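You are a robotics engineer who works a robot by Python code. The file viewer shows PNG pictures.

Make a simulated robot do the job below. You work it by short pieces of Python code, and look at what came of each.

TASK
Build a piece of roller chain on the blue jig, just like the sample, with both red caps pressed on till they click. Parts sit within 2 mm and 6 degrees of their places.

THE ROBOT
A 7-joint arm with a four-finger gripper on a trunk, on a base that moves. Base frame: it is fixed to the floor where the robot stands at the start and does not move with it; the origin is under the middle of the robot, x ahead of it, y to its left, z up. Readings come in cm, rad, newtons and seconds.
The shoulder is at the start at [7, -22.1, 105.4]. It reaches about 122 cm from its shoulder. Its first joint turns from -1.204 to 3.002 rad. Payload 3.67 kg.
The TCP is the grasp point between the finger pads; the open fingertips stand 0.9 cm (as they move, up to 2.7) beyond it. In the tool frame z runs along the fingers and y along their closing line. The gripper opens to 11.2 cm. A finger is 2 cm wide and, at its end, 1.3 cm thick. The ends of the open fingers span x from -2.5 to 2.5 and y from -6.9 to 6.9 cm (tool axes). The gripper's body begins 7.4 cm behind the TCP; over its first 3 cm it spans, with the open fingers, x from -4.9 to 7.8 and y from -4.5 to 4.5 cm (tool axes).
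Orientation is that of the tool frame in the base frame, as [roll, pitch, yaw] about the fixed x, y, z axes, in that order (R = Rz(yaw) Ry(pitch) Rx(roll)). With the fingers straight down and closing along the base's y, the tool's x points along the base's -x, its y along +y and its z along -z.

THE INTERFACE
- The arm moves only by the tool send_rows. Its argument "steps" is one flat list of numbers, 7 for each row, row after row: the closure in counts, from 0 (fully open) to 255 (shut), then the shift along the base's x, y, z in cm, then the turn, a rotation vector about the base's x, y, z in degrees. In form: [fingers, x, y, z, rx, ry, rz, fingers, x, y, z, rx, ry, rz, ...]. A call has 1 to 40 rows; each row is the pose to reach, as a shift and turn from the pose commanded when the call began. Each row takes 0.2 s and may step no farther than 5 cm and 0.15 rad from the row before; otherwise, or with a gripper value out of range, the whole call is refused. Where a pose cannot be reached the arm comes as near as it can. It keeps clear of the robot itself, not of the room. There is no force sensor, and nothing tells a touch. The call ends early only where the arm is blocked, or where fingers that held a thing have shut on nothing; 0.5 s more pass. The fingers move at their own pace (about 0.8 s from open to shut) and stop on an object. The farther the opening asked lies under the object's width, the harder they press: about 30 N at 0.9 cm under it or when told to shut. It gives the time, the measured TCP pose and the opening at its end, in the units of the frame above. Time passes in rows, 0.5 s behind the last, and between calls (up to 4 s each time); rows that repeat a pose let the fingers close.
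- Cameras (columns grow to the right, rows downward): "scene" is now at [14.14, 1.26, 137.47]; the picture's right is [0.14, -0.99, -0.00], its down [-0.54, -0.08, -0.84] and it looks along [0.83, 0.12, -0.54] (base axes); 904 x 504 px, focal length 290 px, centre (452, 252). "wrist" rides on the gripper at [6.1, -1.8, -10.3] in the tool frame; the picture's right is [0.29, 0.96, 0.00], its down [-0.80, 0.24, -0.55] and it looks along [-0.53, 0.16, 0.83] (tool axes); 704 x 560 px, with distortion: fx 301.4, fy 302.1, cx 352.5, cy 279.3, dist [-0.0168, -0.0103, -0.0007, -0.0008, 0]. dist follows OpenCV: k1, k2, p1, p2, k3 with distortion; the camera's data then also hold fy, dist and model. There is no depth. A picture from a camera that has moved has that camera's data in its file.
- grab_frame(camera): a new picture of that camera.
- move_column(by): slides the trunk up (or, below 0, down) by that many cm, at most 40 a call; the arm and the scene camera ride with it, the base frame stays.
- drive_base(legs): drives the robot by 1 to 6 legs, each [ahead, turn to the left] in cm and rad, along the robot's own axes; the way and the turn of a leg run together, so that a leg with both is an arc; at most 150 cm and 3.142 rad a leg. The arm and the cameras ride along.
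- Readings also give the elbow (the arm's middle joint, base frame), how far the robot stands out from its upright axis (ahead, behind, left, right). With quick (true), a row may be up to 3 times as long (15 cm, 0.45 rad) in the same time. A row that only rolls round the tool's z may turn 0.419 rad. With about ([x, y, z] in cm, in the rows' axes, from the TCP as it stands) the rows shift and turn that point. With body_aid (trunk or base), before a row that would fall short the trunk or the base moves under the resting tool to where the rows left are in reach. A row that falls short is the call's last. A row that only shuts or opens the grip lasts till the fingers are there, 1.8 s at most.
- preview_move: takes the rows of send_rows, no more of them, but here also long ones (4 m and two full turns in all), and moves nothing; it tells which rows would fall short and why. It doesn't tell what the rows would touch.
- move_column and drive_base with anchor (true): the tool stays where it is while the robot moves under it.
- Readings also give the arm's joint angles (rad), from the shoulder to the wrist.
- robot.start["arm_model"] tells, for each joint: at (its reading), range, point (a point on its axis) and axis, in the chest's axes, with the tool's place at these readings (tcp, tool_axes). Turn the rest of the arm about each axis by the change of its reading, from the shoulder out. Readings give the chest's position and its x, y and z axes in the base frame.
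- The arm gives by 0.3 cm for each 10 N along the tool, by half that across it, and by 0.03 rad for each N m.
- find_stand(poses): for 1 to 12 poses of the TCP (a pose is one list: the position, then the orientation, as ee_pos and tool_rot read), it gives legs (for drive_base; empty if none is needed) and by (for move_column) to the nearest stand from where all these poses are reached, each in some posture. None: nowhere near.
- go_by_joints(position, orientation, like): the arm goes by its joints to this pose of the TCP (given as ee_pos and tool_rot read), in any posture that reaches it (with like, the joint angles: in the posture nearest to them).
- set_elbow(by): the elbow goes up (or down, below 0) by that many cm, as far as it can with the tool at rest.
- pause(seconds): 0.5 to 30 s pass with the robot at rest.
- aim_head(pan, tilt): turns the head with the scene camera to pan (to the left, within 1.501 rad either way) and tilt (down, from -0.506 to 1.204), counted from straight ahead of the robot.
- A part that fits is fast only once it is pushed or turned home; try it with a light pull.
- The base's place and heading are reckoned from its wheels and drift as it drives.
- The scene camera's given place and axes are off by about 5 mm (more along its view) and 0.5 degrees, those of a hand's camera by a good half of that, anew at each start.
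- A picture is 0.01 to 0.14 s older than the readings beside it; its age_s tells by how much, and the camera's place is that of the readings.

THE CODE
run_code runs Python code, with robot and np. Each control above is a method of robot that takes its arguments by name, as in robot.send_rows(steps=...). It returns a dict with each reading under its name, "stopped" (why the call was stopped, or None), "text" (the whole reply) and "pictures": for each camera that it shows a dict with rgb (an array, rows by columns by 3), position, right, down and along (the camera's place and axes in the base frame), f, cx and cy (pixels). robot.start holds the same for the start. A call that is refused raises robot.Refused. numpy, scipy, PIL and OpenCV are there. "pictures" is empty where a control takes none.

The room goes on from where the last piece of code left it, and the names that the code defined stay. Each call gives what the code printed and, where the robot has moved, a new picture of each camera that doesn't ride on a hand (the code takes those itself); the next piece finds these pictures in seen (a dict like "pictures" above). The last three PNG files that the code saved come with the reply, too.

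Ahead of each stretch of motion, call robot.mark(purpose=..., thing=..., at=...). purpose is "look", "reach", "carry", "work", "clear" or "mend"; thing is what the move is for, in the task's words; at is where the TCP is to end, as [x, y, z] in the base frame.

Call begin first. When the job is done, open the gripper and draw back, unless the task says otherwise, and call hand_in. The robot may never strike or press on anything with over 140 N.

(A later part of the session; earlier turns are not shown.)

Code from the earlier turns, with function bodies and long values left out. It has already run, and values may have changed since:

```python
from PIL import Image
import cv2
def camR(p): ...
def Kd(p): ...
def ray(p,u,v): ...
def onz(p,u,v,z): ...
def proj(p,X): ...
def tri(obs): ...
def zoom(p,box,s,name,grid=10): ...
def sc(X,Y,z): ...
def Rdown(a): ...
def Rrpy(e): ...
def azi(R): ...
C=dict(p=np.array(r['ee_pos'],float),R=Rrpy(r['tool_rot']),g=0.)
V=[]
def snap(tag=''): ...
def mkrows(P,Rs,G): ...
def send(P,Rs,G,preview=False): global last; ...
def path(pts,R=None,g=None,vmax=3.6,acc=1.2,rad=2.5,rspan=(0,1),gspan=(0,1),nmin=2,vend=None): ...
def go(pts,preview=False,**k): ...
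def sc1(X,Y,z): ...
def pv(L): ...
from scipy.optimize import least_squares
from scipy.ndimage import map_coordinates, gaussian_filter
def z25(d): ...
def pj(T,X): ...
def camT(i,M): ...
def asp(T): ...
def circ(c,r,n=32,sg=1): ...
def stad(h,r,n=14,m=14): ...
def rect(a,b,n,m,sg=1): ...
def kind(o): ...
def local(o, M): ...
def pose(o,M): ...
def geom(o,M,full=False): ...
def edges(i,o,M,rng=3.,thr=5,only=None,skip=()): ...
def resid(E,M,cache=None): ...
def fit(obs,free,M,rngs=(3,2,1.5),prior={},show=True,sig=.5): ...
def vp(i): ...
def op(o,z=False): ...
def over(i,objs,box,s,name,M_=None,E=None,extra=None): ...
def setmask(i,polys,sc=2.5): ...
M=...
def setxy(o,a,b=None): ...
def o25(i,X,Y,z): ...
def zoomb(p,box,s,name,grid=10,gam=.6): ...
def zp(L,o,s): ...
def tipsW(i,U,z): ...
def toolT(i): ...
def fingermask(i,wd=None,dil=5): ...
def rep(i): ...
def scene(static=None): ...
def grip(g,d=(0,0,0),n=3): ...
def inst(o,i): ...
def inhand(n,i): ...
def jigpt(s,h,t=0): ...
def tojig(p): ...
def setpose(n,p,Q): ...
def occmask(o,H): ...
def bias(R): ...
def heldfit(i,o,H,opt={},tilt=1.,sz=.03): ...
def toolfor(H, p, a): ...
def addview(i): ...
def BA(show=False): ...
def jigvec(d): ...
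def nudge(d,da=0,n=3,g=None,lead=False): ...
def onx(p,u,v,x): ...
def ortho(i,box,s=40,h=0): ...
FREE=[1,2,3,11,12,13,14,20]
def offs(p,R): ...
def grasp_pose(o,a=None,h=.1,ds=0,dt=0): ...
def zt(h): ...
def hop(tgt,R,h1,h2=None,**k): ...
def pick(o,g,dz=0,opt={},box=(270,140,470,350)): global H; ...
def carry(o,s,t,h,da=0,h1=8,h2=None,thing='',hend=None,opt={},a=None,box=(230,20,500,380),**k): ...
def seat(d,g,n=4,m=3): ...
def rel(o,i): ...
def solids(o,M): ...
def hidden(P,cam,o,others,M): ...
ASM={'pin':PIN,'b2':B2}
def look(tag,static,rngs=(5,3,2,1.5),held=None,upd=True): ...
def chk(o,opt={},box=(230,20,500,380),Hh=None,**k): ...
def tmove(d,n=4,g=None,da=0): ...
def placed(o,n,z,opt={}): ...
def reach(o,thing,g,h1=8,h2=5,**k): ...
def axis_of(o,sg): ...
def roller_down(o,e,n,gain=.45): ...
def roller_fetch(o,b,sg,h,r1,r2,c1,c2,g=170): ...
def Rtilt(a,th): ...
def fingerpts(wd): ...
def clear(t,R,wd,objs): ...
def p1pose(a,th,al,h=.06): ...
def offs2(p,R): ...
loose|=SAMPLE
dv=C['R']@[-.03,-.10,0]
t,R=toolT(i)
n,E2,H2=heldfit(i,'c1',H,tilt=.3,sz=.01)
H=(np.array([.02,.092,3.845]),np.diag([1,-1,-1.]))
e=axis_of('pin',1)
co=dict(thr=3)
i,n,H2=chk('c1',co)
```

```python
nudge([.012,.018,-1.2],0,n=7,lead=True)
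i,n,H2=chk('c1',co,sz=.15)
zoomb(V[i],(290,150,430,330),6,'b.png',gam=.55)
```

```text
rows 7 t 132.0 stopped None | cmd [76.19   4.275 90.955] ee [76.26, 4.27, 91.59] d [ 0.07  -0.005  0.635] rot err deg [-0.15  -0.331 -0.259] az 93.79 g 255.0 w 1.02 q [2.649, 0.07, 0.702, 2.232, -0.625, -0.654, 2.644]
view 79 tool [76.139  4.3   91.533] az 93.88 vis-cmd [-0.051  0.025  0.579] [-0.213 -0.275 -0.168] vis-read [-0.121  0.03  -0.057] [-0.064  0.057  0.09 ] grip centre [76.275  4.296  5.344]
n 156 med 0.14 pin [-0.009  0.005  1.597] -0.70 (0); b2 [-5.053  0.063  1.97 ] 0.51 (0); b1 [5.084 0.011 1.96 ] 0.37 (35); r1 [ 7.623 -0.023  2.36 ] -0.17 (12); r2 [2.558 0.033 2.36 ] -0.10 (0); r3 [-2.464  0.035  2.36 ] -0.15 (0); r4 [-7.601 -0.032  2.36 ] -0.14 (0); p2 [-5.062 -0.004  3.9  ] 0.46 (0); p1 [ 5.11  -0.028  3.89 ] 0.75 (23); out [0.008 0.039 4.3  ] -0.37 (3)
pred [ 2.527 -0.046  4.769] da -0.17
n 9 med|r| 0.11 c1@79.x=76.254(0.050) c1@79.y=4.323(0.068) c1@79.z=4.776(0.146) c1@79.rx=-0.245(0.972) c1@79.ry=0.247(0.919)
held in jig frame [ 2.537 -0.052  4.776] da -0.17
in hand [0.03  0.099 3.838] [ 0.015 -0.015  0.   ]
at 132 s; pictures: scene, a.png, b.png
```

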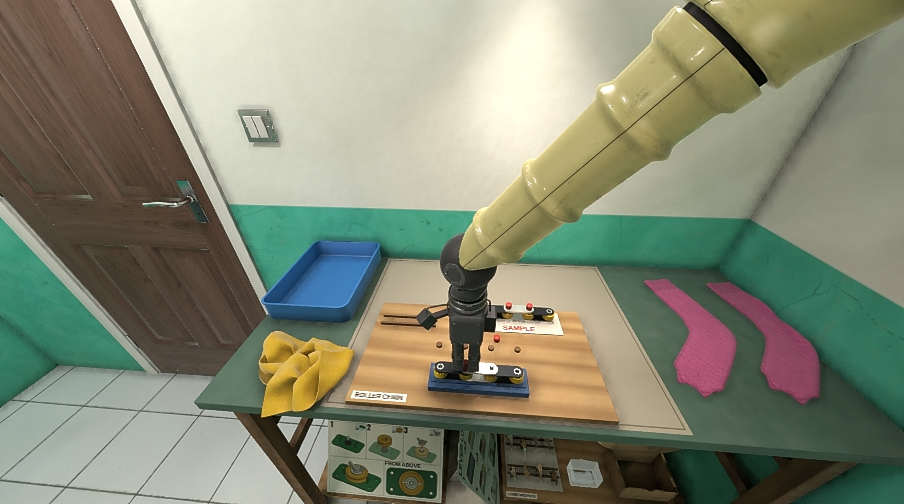

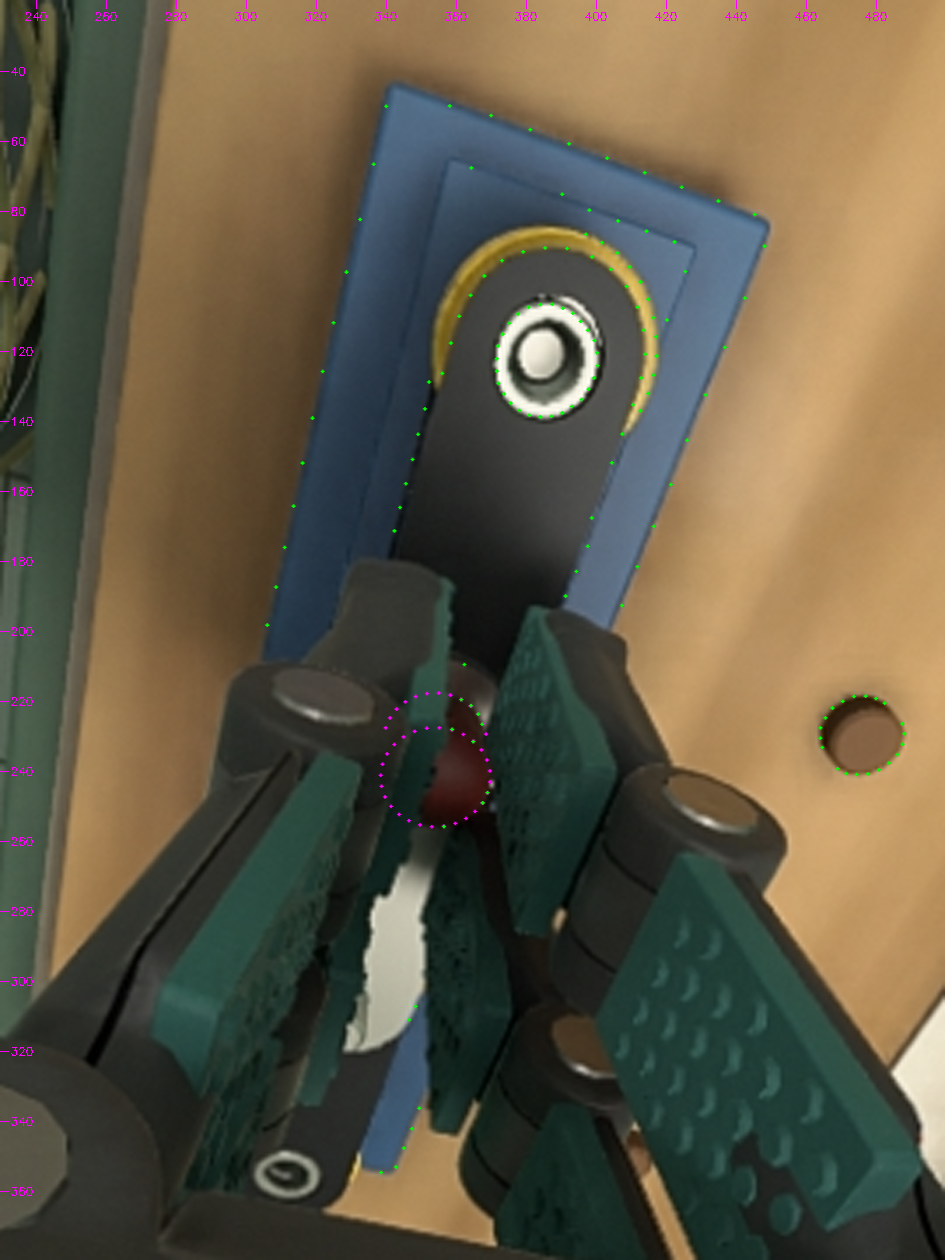

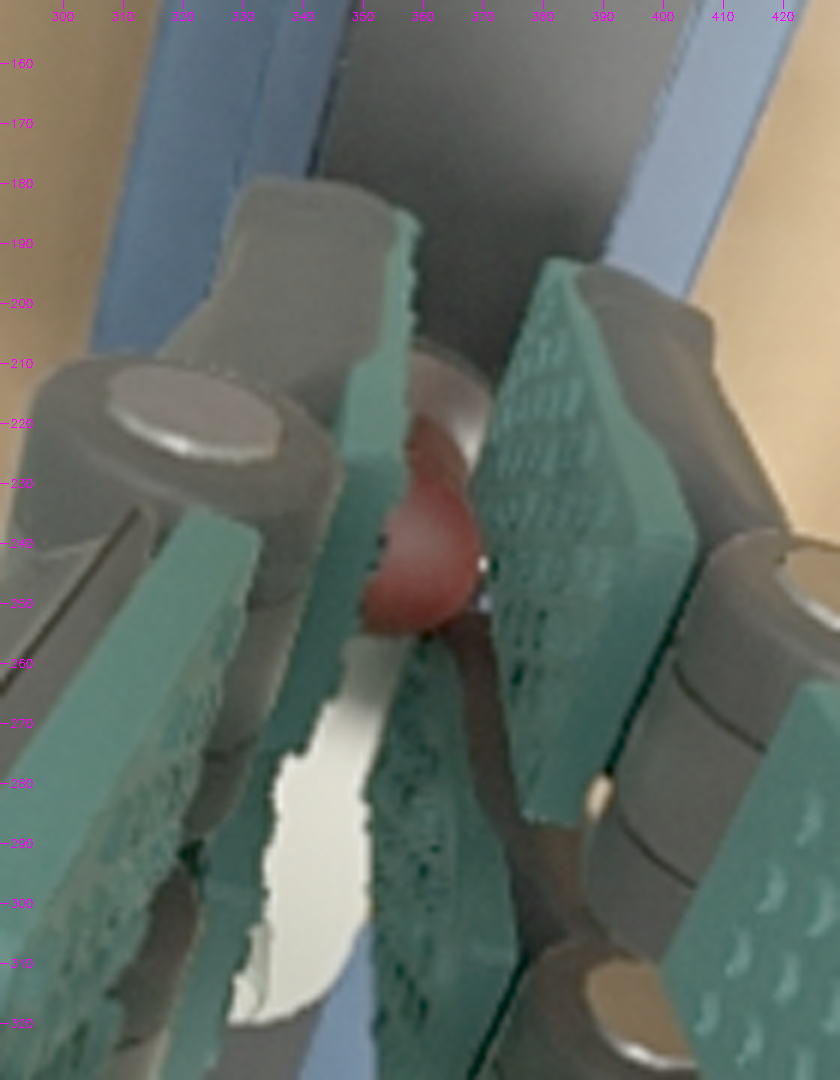

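```python
iP=i
nudge([0,0,-.33],0,n=3)
i,n,H2=chk('c1',co,sz=.15); iP2=i
zseat=toolT(i)[0][2]; print('seat',zseat)
nudge([0,0,zseat+.05+.28-C['p'][2]],0,n=6)
i,n,H2=chk('c1',co,sz=.15)
ims=[]
for j in(iP,iP2,i):
    zoomb(V[j],(300,70,430,350),4,'b.png',grid=20,gam=.6); ims.append(np.array(Image.open('b.png')))
Image.fromarray(np.hstack(ims)).save('b.png')
```

```text
rows 3 t 132.7 stopped None | cmd [76.19   4.275 90.625] ee [76.27, 4.27, 91.58] d [ 0.08  -0.005  0.955] rot err deg [ 0.022 -0.32  -0.088] az 93.97 g 255.0 w 1.02 q [2.649, 0.072, 0.7, 2.234, -0.625, -0.653, 2.642]
view 80 tool [76.153  4.3   91.518] az 93.93 vis-cmd [-0.037  0.025  0.893] [-0.033 -0.289 -0.124] vis-read [-0.117  0.03  -0.062] [-0.056  0.031 -0.037] grip centre [76.289  4.306  5.328]
n 153 med 0.14 pin [-0.009  0.005  1.597] -0.70 (0); b2 [-5.053  0.063  1.97 ] 0.51 (0); b1 [5.078 0.01  1.96 ] 0.36 (35); r1 [ 7.625 -0.024  2.36 ] -0.17 (13); r2 [2.558 0.033 2.36 ] -0.10 (0); r3 [-2.464  0.035  2.36 ] -0.15 (0); r4 [-7.601 -0.032  2.36 ] -0.14 (0); p2 [-5.062 -0.004  3.9  ] 0.46 (0); p1 [ 5.108 -0.033  3.89 ] 0.76 (22); out [0.009 0.035 4.3  ] -0.34 (3)
pred [ 2.538 -0.061  4.753] da -0.12
n 9 med|r| 0.09 c1@80.x=76.271(0.050) c1@80.y=4.337(0.067) c1@80.z=4.757(0.146) c1@80.rx=-0.237(0.973) c1@80.ry=0.132(0.923)
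held in jig frame [ 2.55  -0.07   4.757] da -0.12
in hand [0.032 0.101 3.842] [ 0.049 -0.078 -0.   ]
seat 91.51772760722719
rows 6 t 134.0 stopped None | cmd [76.19   4.275 91.848] ee [76.37, 4.35, 91.67] d [ 0.18   0.075 -0.178] rot err deg [ 0.125 -0.14  -0.145] az 93.91 g 255.0 w 1.02 q [2.653, 0.075, 0.7, 2.234, -0.616, -0.656, 2.635]
view 81 tool [76.188  4.251 91.62 ] az 93.98 vis-cmd [-0.002 -0.024 -0.228] [ 0.114 -0.075 -0.068] vis-read [-0.182 -0.099 -0.05 ] [-0.011  0.065  0.077] grip centre [76.312  4.266  5.43 ]
n 160 med 0.14 pin [-0.009  0.005  1.597] -0.70 (0); b2 [-5.053  0.063  1.97 ] 0.51 (0); b1 [5.094 0.006 1.96 ] 0.27 (36); r1 [ 7.636 -0.033  2.36 ] -0.17 (13); r2 [2.558 0.033 2.36 ] -0.10 (0); r3 [-2.464  0.035  2.36 ] -0.15 (0); r4 [-7.601 -0.032  2.36 ] -0.14 (0); p2 [-5.062 -0.004  3.9  ] 0.46 (0); p1 [ 5.123 -0.046  3.89 ] 0.77 (22); out [0.01  0.028 4.3  ] -0.28 (4)
pred [ 2.498 -0.079  4.855] da -0.07
n 8 med|r| 0.15 c1@81.x=76.294(0.051) c1@81.y=4.291(0.068) c1@81.z=4.853(0.147) c1@81.rx=-0.038(0.974) c1@81.ry=-0.045(0.952)
held in jig frame [ 2.503 -0.09   4.853] da -0.07
in hand [0.025 0.102 3.847] [ 0.045 -0.063 -0.   ]
at 134 s; pictures: scene, a.png, b.png
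```

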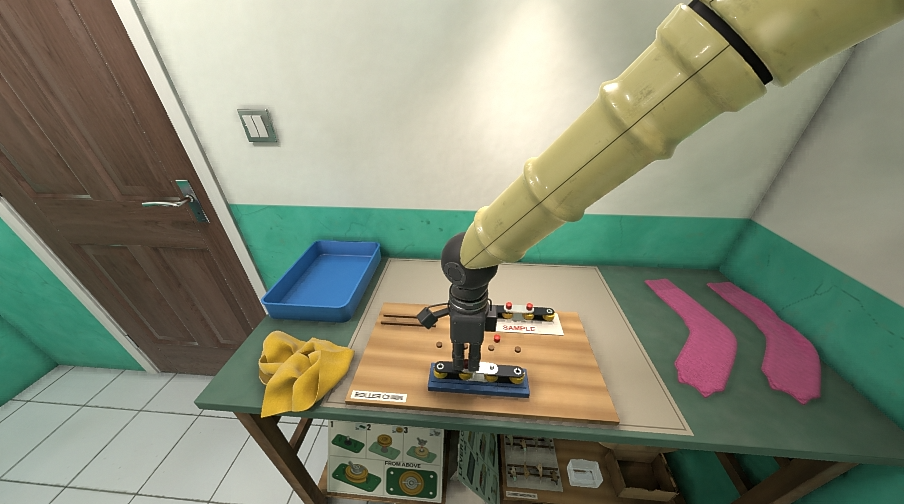

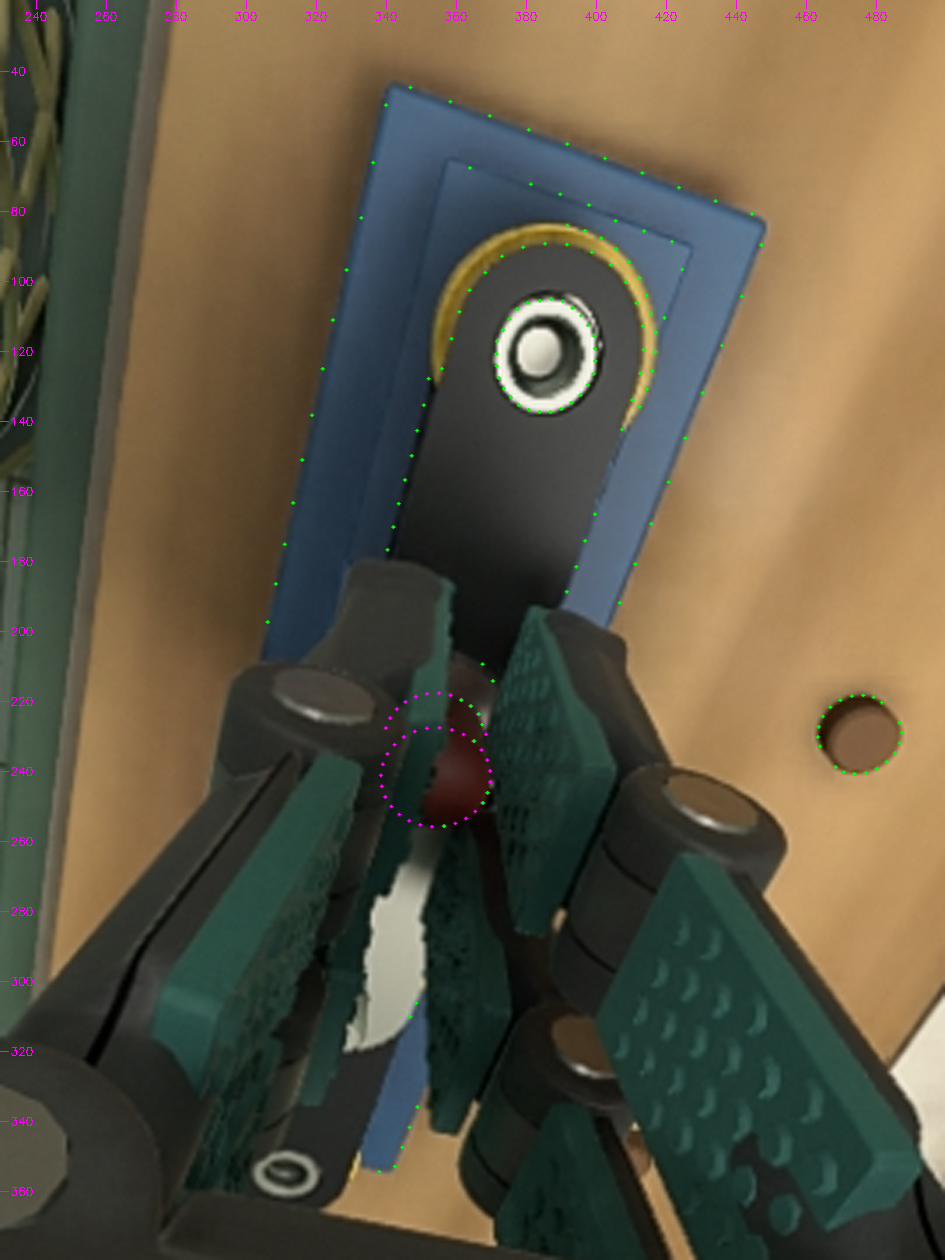

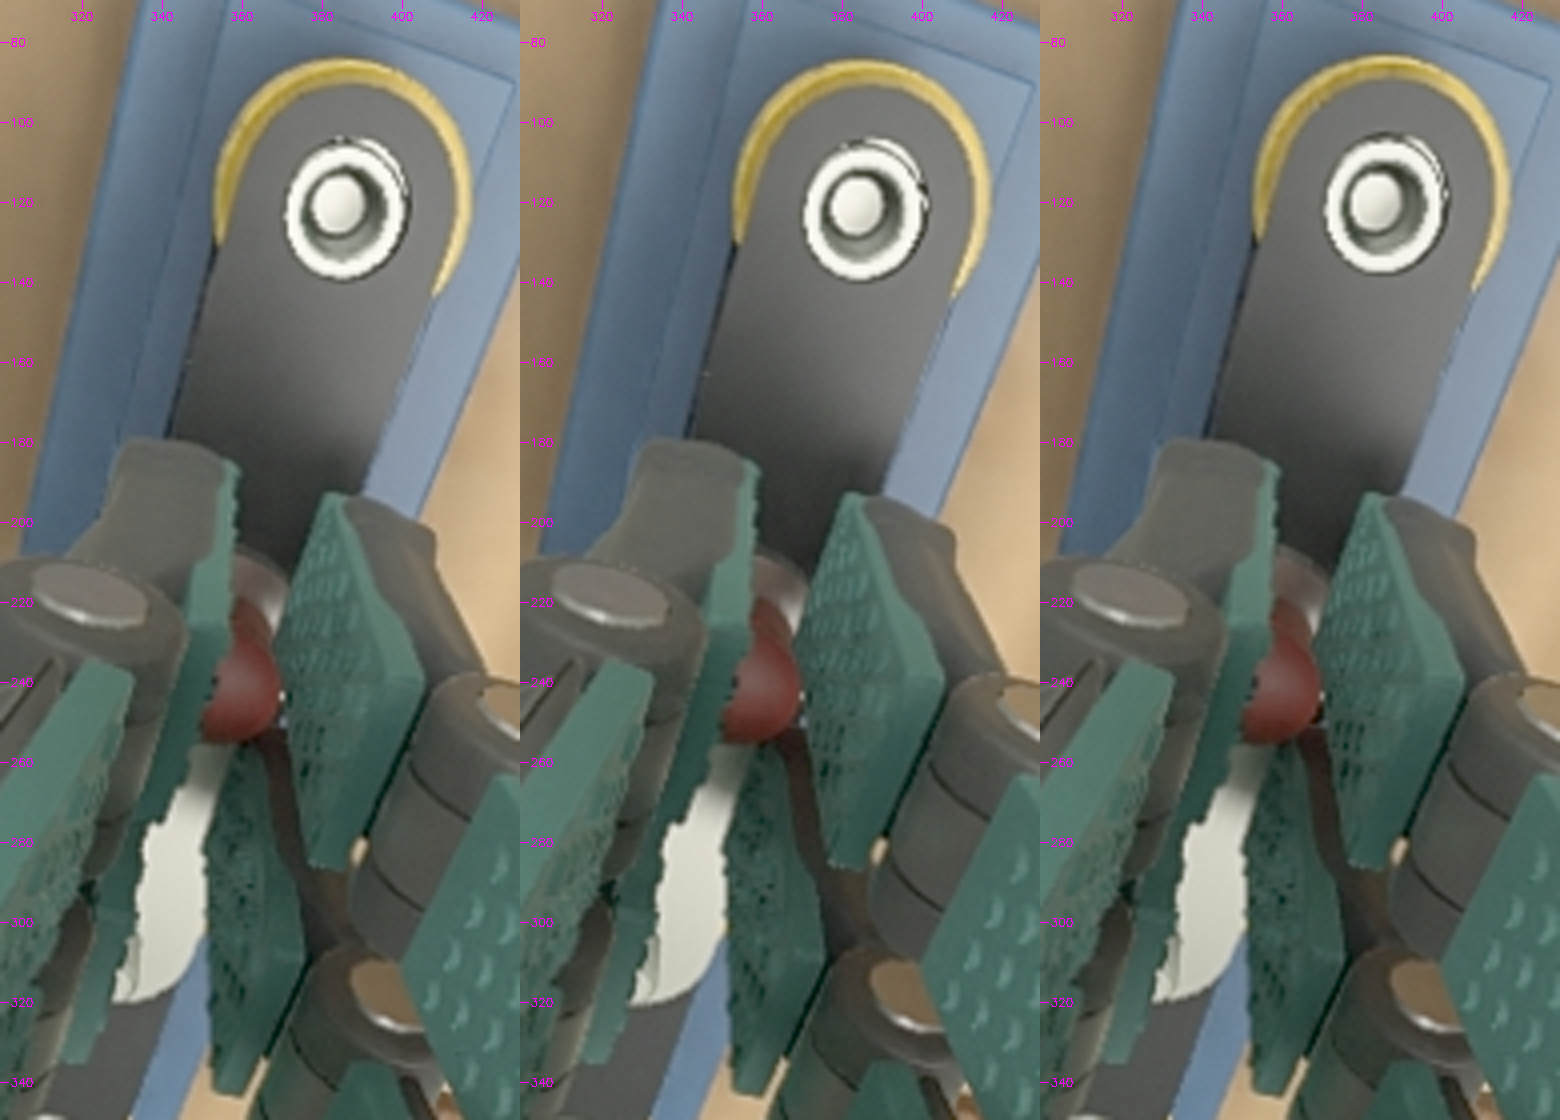

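```python
def shift(a,b,box,poly=None):
    x0,y0,x1,y1=box; Y,X=np.mgrid[y0:y1,x0:x1]; X=X.ravel();Y=Y.ravel()
    if poly is not None:
        m=np.array([cv2.pointPolygonTest(np.array(poly,np.float32),(float(x),float(y)),False)>=0 for x,y in zip(X,Y)]); X=X[m];Y=Y[m]
    A=gaussian_filter(V[a]['rgb'].astype(float).mean(2),.8); B=gaussian_filter(V[b]['rgb'].astype(float).mean(2),.8)
    f=lambda p:map_coordinates(B,[Y+p[1],X+p[0]],order=3)*p[2]+p[3]-A[Y,X]
    return least_squares(f,[0.05,0.05,1,0],diff_step=None,loss='soft_l1',f_scale=3).x[:2]
def pred(a,b,X): return (pj(camT(b,M),X)-pj(camT(a,M),X))[0]
a,b=iP2,i
print('grey end   meas',shift(a,b,(328,305,346,326),[(333,313),(345,311),(339,325),(329,325)]),'if resting',pred(a,b,jigpt(-3.5,4.7,-.7)))
print('far bushing meas',shift(a,b,(305,348,323,362)),'if resting',pred(a,b,jigpt(-7.6,4.3,0)))
print('jig corner meas',shift(a,b,(336,346,348,360)),'if resting',pred(a,b,jigpt(-10,1.5,-2.7)))
print('near bushing meas',shift(a,b,(365,80,410,110)),'if resting',pred(a,b,jigpt(8.6,4.3,0)))
print('jig near meas',shift(a,b,(332,35,355,55)),'if resting',pred(a,b,jigpt(10,1.5,2.7)))
```

```text
grey end   meas [ 0.156 -0.907] if resting [-0.146 -1.428]
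far bushing meas [ 0.003 -0.871] if resting [-0.132 -1.243]
jig corner meas [-0.116 -0.985] if resting [-0.105 -0.793]
near bushing meas [ 0.232 -1.481] if resting [-0.236 -1.246]
jig near meas [ 0.069 -0.253] if resting [ 0.291 -0.551]
at 134 s; pictures: none, as the robot has not moved
```

```python
i81=i
nudge([0,0,.17],0,n=2)
i,n,H2=chk('c1',co,sz=.15)
for a in(iP2,i81):
  b=i
  print('grey end   meas',shift(a,b,(328,305,346,326),[(333,313),(345,311),(339,325),(329,325)]),'if resting',pred(a,b,jigpt(-3.5,4.7,-.7)))
  print('far bushing meas',shift(a,b,(305,348,323,362)),'if resting',pred(a,b,jigpt(-7.6,4.3,0)))
  print('jig corner meas',shift(a,b,(336,346,348,360)),'if resting',pred(a,b,jigpt(-10,1.5,-2.7)))
  print('near bushing meas',shift(a,b,(365,80,410,110)),'if resting',pred(a,b,jigpt(8.6,4.3,0)))
  print('jig near meas',shift(a,b,(332,35,355,55)),'if resting',pred(a,b,jigpt(10,1.5,2.7)))
ims=[]
for j in(iP2,i81,i):
    zoomb(V[j],(300,190,400,370),6,'b.png',grid=20,gam=.6); ims.append(np.array(Image.open('b.png')))
Image.fromarray(np.hstack(ims)).save('b.png')
```

```text
rows 2 t 134.7 stopped None | cmd [76.19   4.275 92.018] ee [76.33, 4.35, 91.91] d [ 0.14   0.075 -0.108] rot err deg [ 0.125 -0.14  -0.145] az 93.91 g 255.0 w 1.02 q [2.656, 0.075, 0.702, 2.234, -0.614, -0.66, 2.634]
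view 82 tool [76.138  4.262 91.807] az 93.95 vis-cmd [-0.052 -0.013 -0.211] [ 0.069 -0.113 -0.107] vis-read [-0.192 -0.088 -0.103] [-0.056  0.027  0.038] grip centre [76.264  4.274  5.617]
n 156 med 0.18 pin [-0.009  0.005  1.597] -0.70 (0); b2 [-5.053  0.063  1.97 ] 0.51 (0); b1 [ 5.099 -0.004  1.96 ] 0.04 (35); r1 [ 7.654 -0.051  2.36 ] -0.17 (13); r2 [2.558 0.033 2.36 ] -0.10 (0); r3 [-2.464  0.035  2.36 ] -0.15 (0); r4 [-7.601 -0.032  2.36 ] -0.14 (0); p2 [-5.062 -0.004  3.9  ] 0.46 (0); p1 [ 5.143 -0.069  3.89 ] 0.76 (23); out [0.003 0.021 4.3  ] -0.21 (5)
pred [ 2.509 -0.032  5.042] da -0.11
n 8 med|r| 0.09 c1@82.x=76.248(0.050) c1@82.y=4.298(0.068) c1@82.z=5.042(0.147) c1@82.rx=-0.084(0.975) c1@82.ry=-0.028(0.949)
held in jig frame [ 2.514 -0.045  5.042] da -0.11
in hand [0.025 0.105 3.844] [ 0.034 -0.033 -0.   ]
grey end   meas [-0.041  0.095] if resting [ 0.742 -3.145]
far bushing meas [ 0.57  -1.893] if resting [ 0.891 -3.084]
jig corner meas [ 0.501 -2.662] if resting [ 0.568 -2.408]
near bushing meas [ 1.205 -1.334] if resting [ 0.125 -0.837]
jig near meas [1.161 0.524] if resting [1.162 0.412]
grey end   meas [-0.148  0.983] if resting [ 0.888 -1.717]
far bushing meas [ 0.617 -1.081] if resting [ 1.023 -1.841]
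jig corner meas [ 0.602 -1.673] if resting [ 0.673 -1.615]
near bushing meas [0.951 0.176] if resting [0.361 0.408]
jig near meas [1.099 0.782] if resting [0.871 0.963]
at 135 s; pictures: scene, a.png, b.png
```

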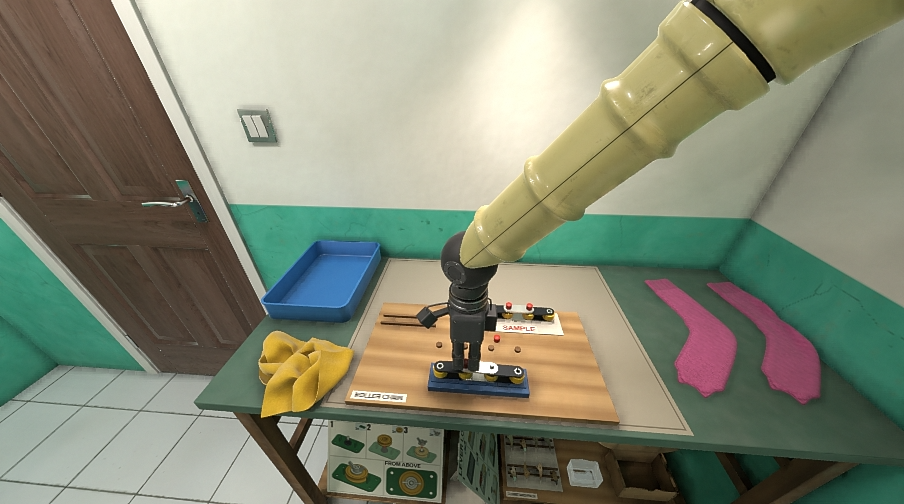

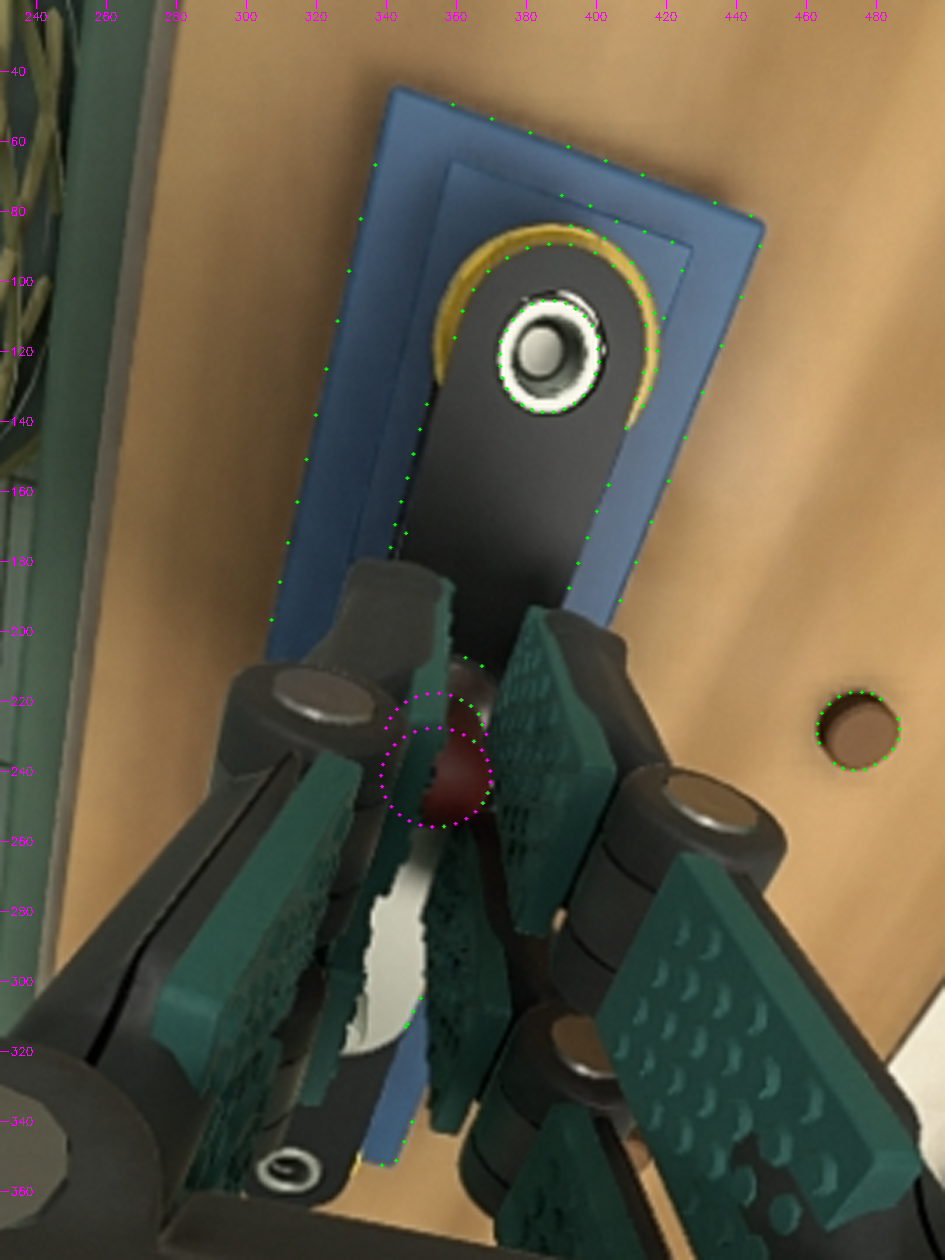

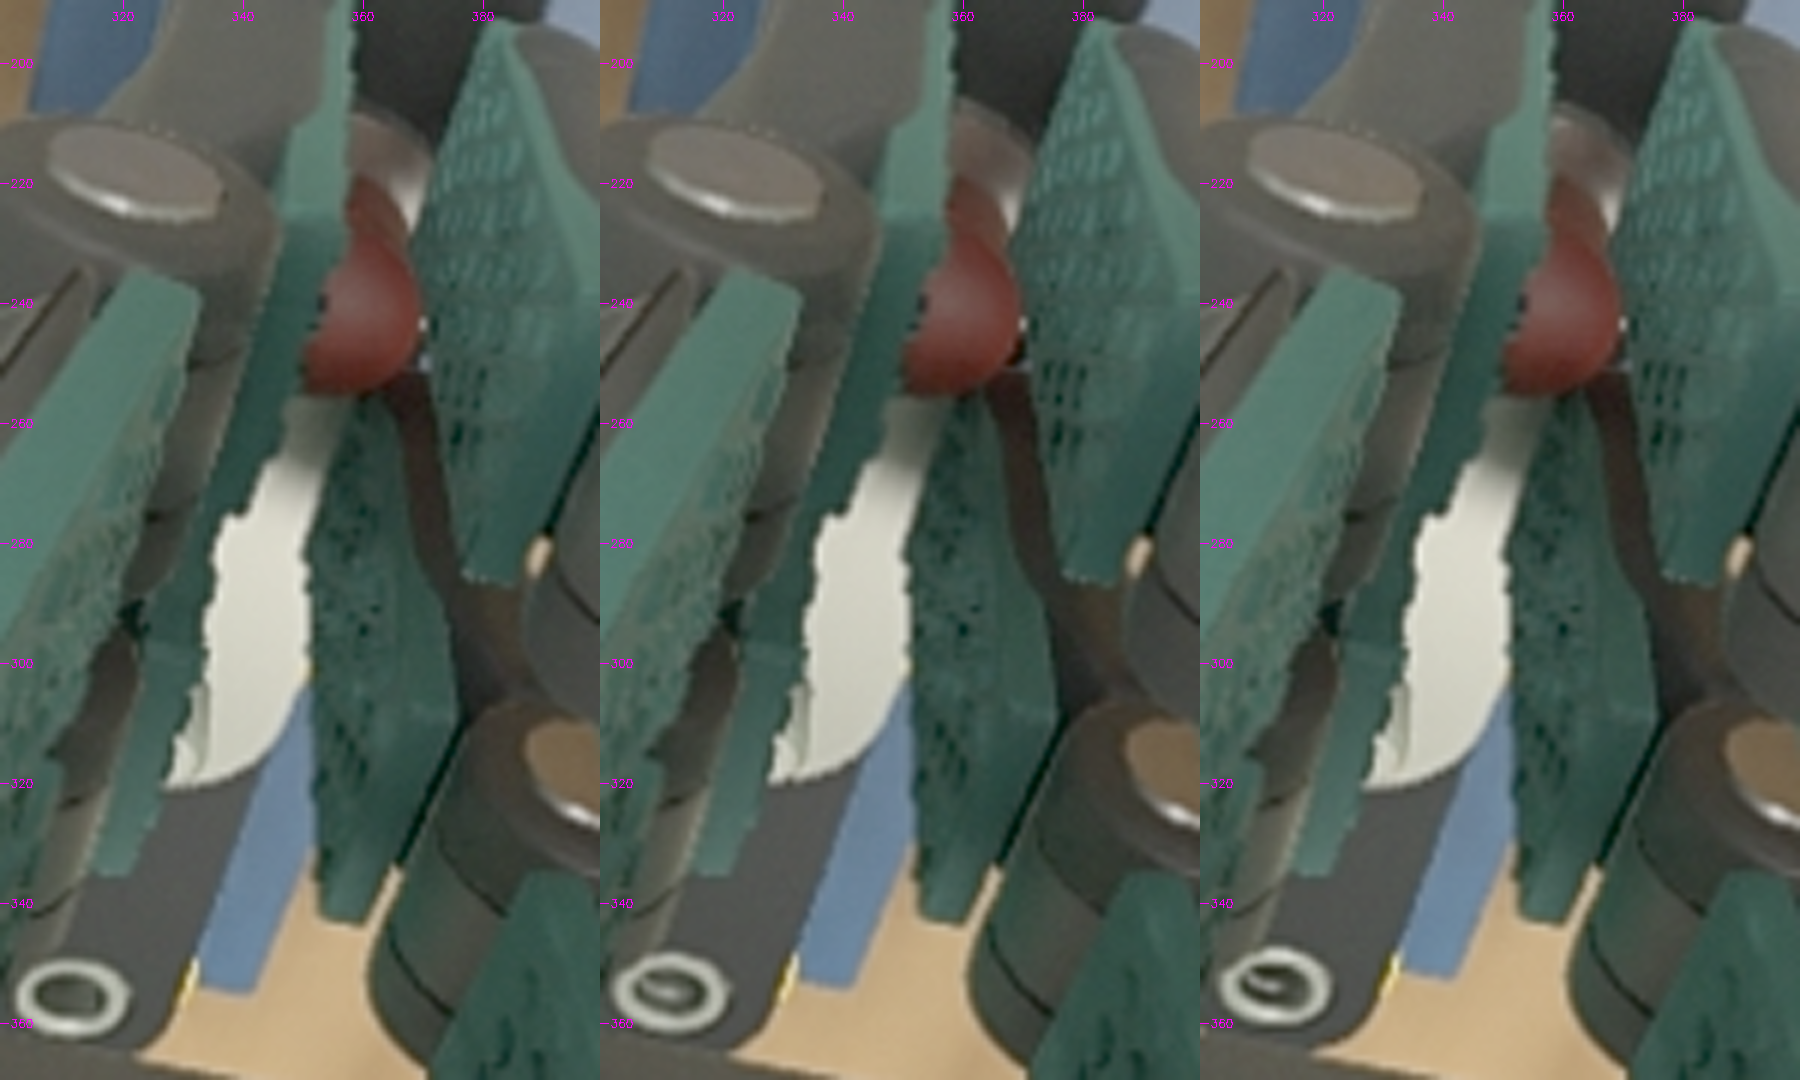

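```python
ASM.update(V[iP2]['asm'])
nudge([.005,.02,zseat-.12-C['p'][2]],0,n=4,lead=True)
i,n,H2=chk('c1',co,sz=.15)
print(toolT(i)[0][2]-zseat)
assert abs(toolT(i)[0][2]-zseat)<.08
robot.mark(purpose="clear",thing="red cap",at=list(C['p']+[0,0,.17]))
grip(198,(0,0,.17),n=4)
i,n,H2=chk('c1',dict(thr=4),sz=.15,box=(270,70,450,370))
```

```text
rows 4 t 135.8 stopped None | cmd [76.17   4.279 91.398] ee [76.27, 4.33, 91.63] d [0.1   0.051 0.232] rot err deg [ 0.125 -0.14  -0.145] az 93.91 g 255.0 w 1.02 q [2.653, 0.07, 0.698, 2.234, -0.614, -0.651, 2.634]
view 83 tool [76.135  4.297 91.542] az 93.95 vis-cmd [-0.035  0.019  0.144] [-0.005 -0.111 -0.103] vis-read [-0.135 -0.033 -0.088] [-0.129  0.03   0.042] grip centre [76.261  4.305  5.352]
n 154 med 0.16 pin [-0.009  0.005  1.597] -0.70 (0); b2 [-5.053  0.063  1.97 ] 0.51 (0); b1 [5.069 0.007 1.96 ] 0.22 (35); r1 [ 7.616 -0.033  2.36 ] -0.17 (13); r2 [2.558 0.033 2.36 ] -0.10 (0); r3 [-2.464  0.035  2.36 ] -0.15 (0); r4 [-7.601 -0.032  2.36 ] -0.14 (0); p2 [-5.062 -0.007  3.9  ] 0.45 (1); p1 [ 5.096 -0.043  3.89 ] 0.75 (23); out [0.014 0.037 4.3  ] -0.38 (3)
pred [ 2.539 -0.031  4.777] da -0.10
n 10 med|r| 0.13 c1@83.x=76.243(0.050) c1@83.y=4.328(0.067) c1@83.z=4.773(0.146) c1@83.rx=-0.004(0.969) c1@83.ry=0.194(0.916)
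held in jig frame [ 2.544 -0.042  4.773] da -0.10
in hand [0.024 0.103 3.849] [ 0.106 -0.181 -0.   ]
0.02397746652431465
rows 4 t 136.9 stopped None | cmd [76.17   4.279 91.568] ee [76.22, 4.35, 91.76] d [0.05  0.071 0.192] rot err deg [ 0.133 -0.255 -0.145] az 93.91 g 198.0 w 2.47 q [2.656, 0.072, 0.696, 2.236, -0.613, -0.649, 2.632]
view 84 tool [76.162  4.272 91.589] az 93.94 vis-cmd [-0.008 -0.007  0.022] [ 0.001 -0.229 -0.113] vis-read [-0.058 -0.078 -0.171] [-0.132  0.026  0.032] grip centre [76.295  4.28   5.4  ]
n 188 med 0.17 pin [-0.009  0.005  1.597] -0.70 (0); b2 [-5.053  0.063  1.97 ] 0.51 (0); b1 [5.071 0.007 1.96 ] 0.15 (35); r1 [ 7.617 -0.034  2.36 ] -0.17 (14); r2 [2.558 0.033 2.36 ] -0.10 (0); r3 [-2.464  0.035  2.36 ] -0.15 (0); r4 [-7.601 -0.032  2.36 ] -0.14 (0); p2 [-5.062 -0.007  3.9  ] 0.43 (7); p1 [ 5.101 -0.027  3.89 ] 0.58 (27); out [-0.013  0.054  4.3  ] -0.32 (23)
pred [ 2.512 -0.064  4.825] da -0.11
n 34 med|r| 0.11 c1@84.x=76.211(0.025) c1@84.y=4.351(0.048) c1@84.z=4.817(0.106) c1@84.rx=-0.123(0.855) c1@84.ry=0.059(0.829)
held in jig frame [ 2.569 -0.011  4.817] da -0.11
in hand [0.077 0.039 3.853] [ 0.105 -0.044 -0.   ]
at 137 s; pictures: scene, a.png
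```

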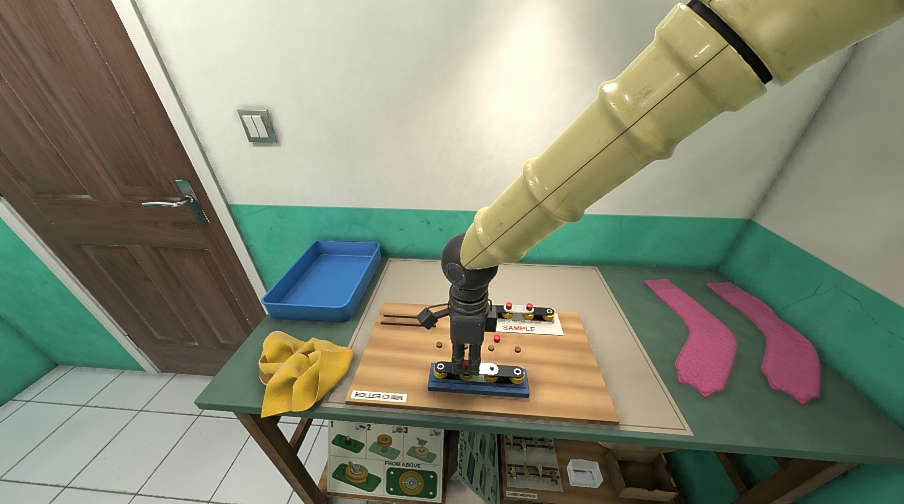

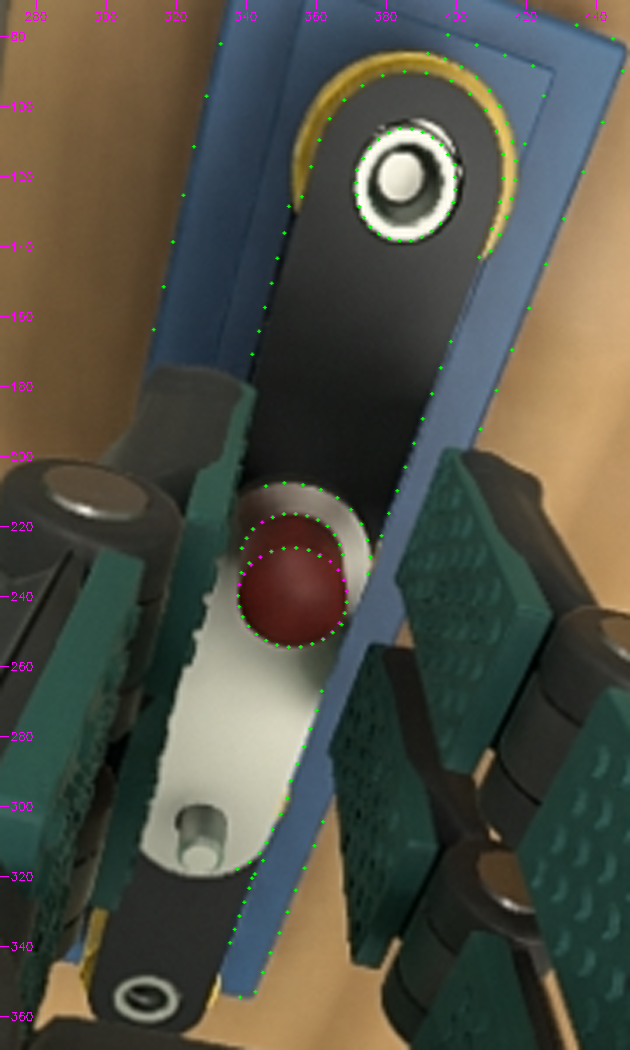

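```python
placed('c1',n,4.77); FREE.append(i)
i=reach('c2',"second red cap",198,a=94,h=.76,h1=8.5,h2=6.5,dt=.1)
```

```text
n 32 med|r| 0.10 c1@84.x=76.217(0.015) c1@84.y=4.332(0.013)
c1 [ 2.549 -0.016  4.77 ] -0.11319886062690898
every row is in reach
rows 9 t 139.1 stopped None | cmd [87.739 -1.842 86.991] ee [87.81, -1.78, 87.07] d [0.071 0.062 0.079] rot err deg [ 0.132 -0.255 -0.092] az 93.91 g 198.0 w 2.47 q [2.487, 0.147, 0.553, 2.066, -0.726, -0.681, 2.496]
view 85 tool [87.685 -1.797 86.894] az 93.94 vis-cmd [-0.054  0.046 -0.097] [ 0.082 -0.183 -0.056] vis-read [-0.125 -0.017 -0.176] [-0.05   0.071  0.036] grip centre [87.815 -1.784  0.705]
n 211 med 0.20 pin [-0.009  0.013  1.597] -0.73 (11); b2 [-5.052  0.045  1.97 ] 0.39 (35); b1 [5.071 0.007 1.96 ] 0.15 (0); r1 [ 7.617 -0.034  2.36 ] -0.17 (0); r2 [2.558 0.033 2.36 ] -0.10 (0); r3 [-2.472  0.028  2.36 ] -0.15 (8); r4 [-7.599 -0.012  2.36 ] -0.14 (6); p2 [-5.06   0.032  3.9  ] 0.40 (34); p1 [ 5.101 -0.027  3.89 ] 0.58 (0); out [-0.029  0.1    4.3  ] -0.50 (21); c1 [ 2.549 -0.016  4.77 ] -0.11 (0)
c2 rel. to tips [-0.027 -0.147  0.704] da -93.94
at 139 s; pictures: scene, b.png
```

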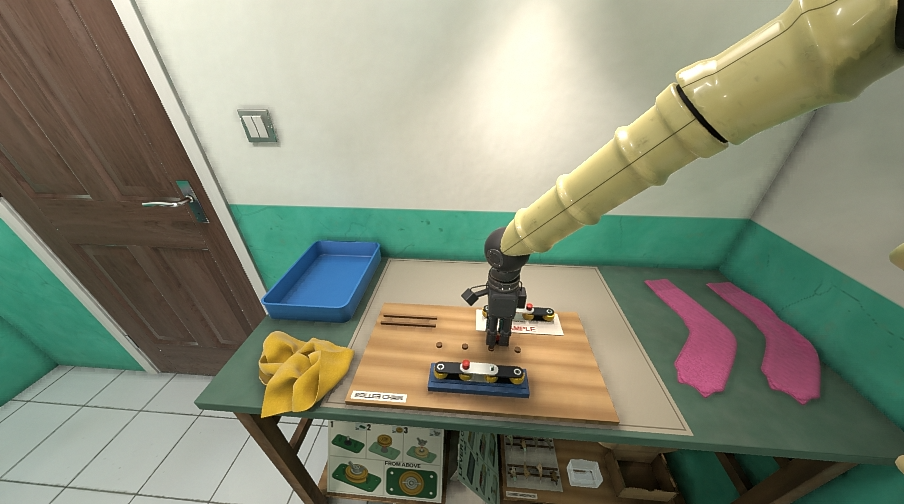

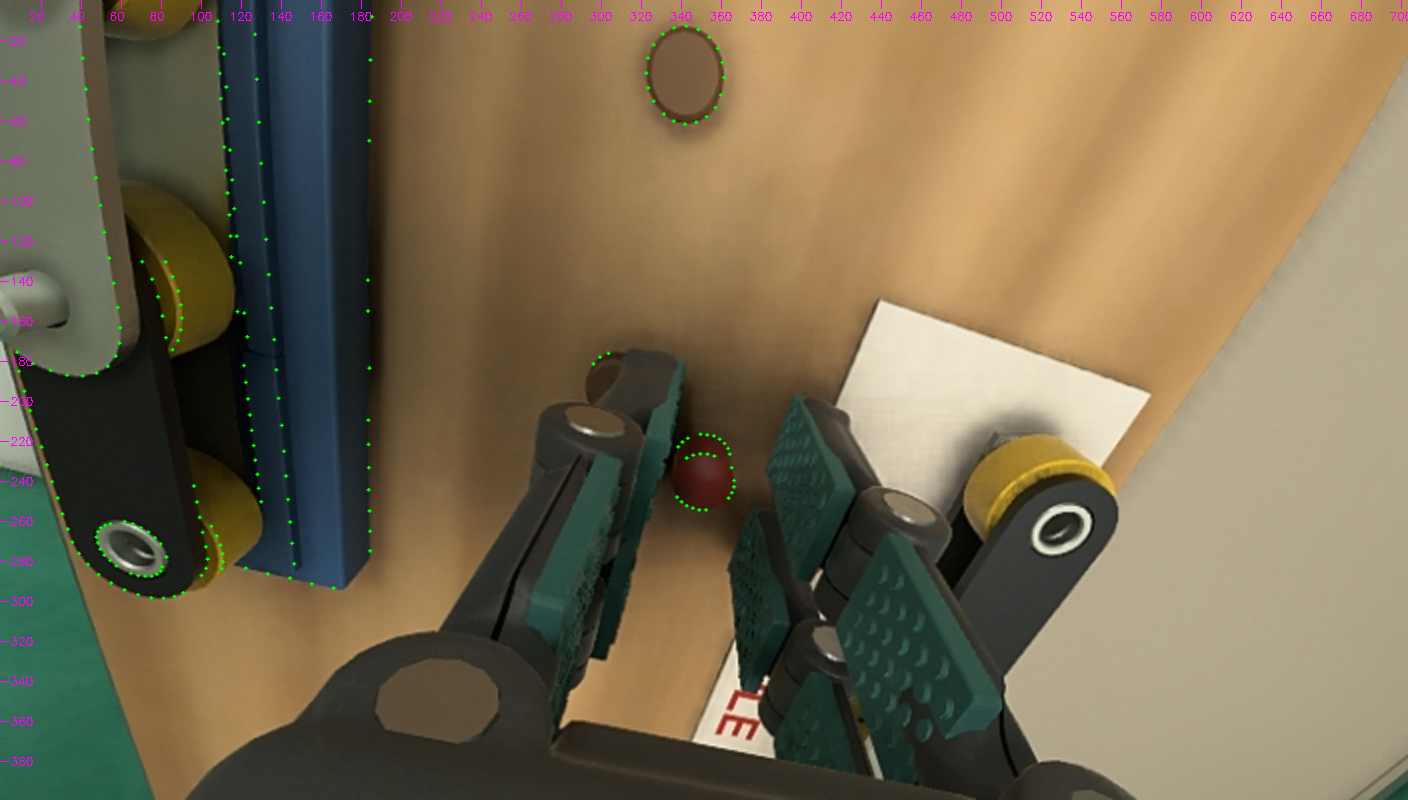

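```python
dv=C['R']@[-.03,-.08,0]; dv[2]=-.07
grip(255,dv,n=6); loose.discard('c2')
H=(np.array([.025,.1,3.92]),np.diag([1,-1,-1.]))
i,E=look('grip c2',loose,held=('c2',H),upd=False)
t,R=toolT(i); H=(np.array([.025,.097,t[2]-M['zb']]),H[1])
n,E2,H2=heldfit(i,'c2',H,co,tilt=.3,sz=.01)
over(i,[n],(320,200,390,275),10,'a.png',E=E2)
pn=V[84]['asm']['pin']; over(84,[pn],(305,285,355,335),16,'b.png')
for j in(74,57,59,60,61,54):
    pj_=V[j]['asm']['pin']; print(j,tojig(pose(pj_,M)[0]+pose(pj_,M)[1]@[-M['pitch']/2,0,0]))
```

```text
rows 6 t 140.5 stopped None | cmd [87.661 -1.878 86.921] ee [87.61, -1.82, 87.04] d [-0.051  0.058  0.119] rot err deg [ 0.19  -0.251 -0.093] az 93.91 g 255.0 w 1.05 q [2.489, 0.147, 0.552, 2.072, -0.728, -0.675, 2.496]
view 86 tool [87.542 -1.873 86.816] az 93.95 vis-cmd [-0.12   0.005 -0.105] [ 0.14  -0.133 -0.053] vis-read [-0.068 -0.053 -0.224] [-0.049  0.117  0.04 ] grip centre [87.669 -1.856  0.626]
n 190 med 0.19 pin [-0.009  0.014  1.597] -0.67 (10); b2 [-5.041  0.046  1.97 ] 0.43 (35); b1 [5.071 0.007 1.96 ] 0.15 (0); r1 [ 7.617 -0.034  2.36 ] -0.17 (0); r2 [2.558 0.033 2.36 ] -0.10 (0); r3 [-2.47  0.03  2.36] -0.15 (7); r4 [-7.601 -0.016  2.36 ] -0.14 (5); p2 [-5.06   0.029  3.9  ] 0.37 (35); p1 [ 5.101 -0.027  3.89 ] 0.58 (0); out [-0.028  0.096  4.3  ] -0.52 (21); c1 [ 2.549 -0.016  4.77 ] -0.11 (0)
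pred [ -4.407 -10.98    0.   ] da -0.11
n 9 med|r| 0.13 c2@86.x=87.649(0.040) c2@86.y=-1.813(0.023) c2@86.z=0.000(0.010) c2@86.rx=-0.141(0.299) c2@86.ry=-0.130(0.297)
held in jig frame [ -4.388 -10.985   0.   ] da -0.11
in hand [0.043 0.102 3.896] [ 0.001 -0.001 -0.   ]
74 [-2.547  0.036  1.597]
57 [-2.543  0.046  1.597]
59 [-2.544  0.051  1.597]
60 [-2.546  0.039  1.597]
61 [-2.548  0.043  1.597]
54 [-2.535  0.045  1.597]
at 141 s; pictures: scene, a.png, b.png
```

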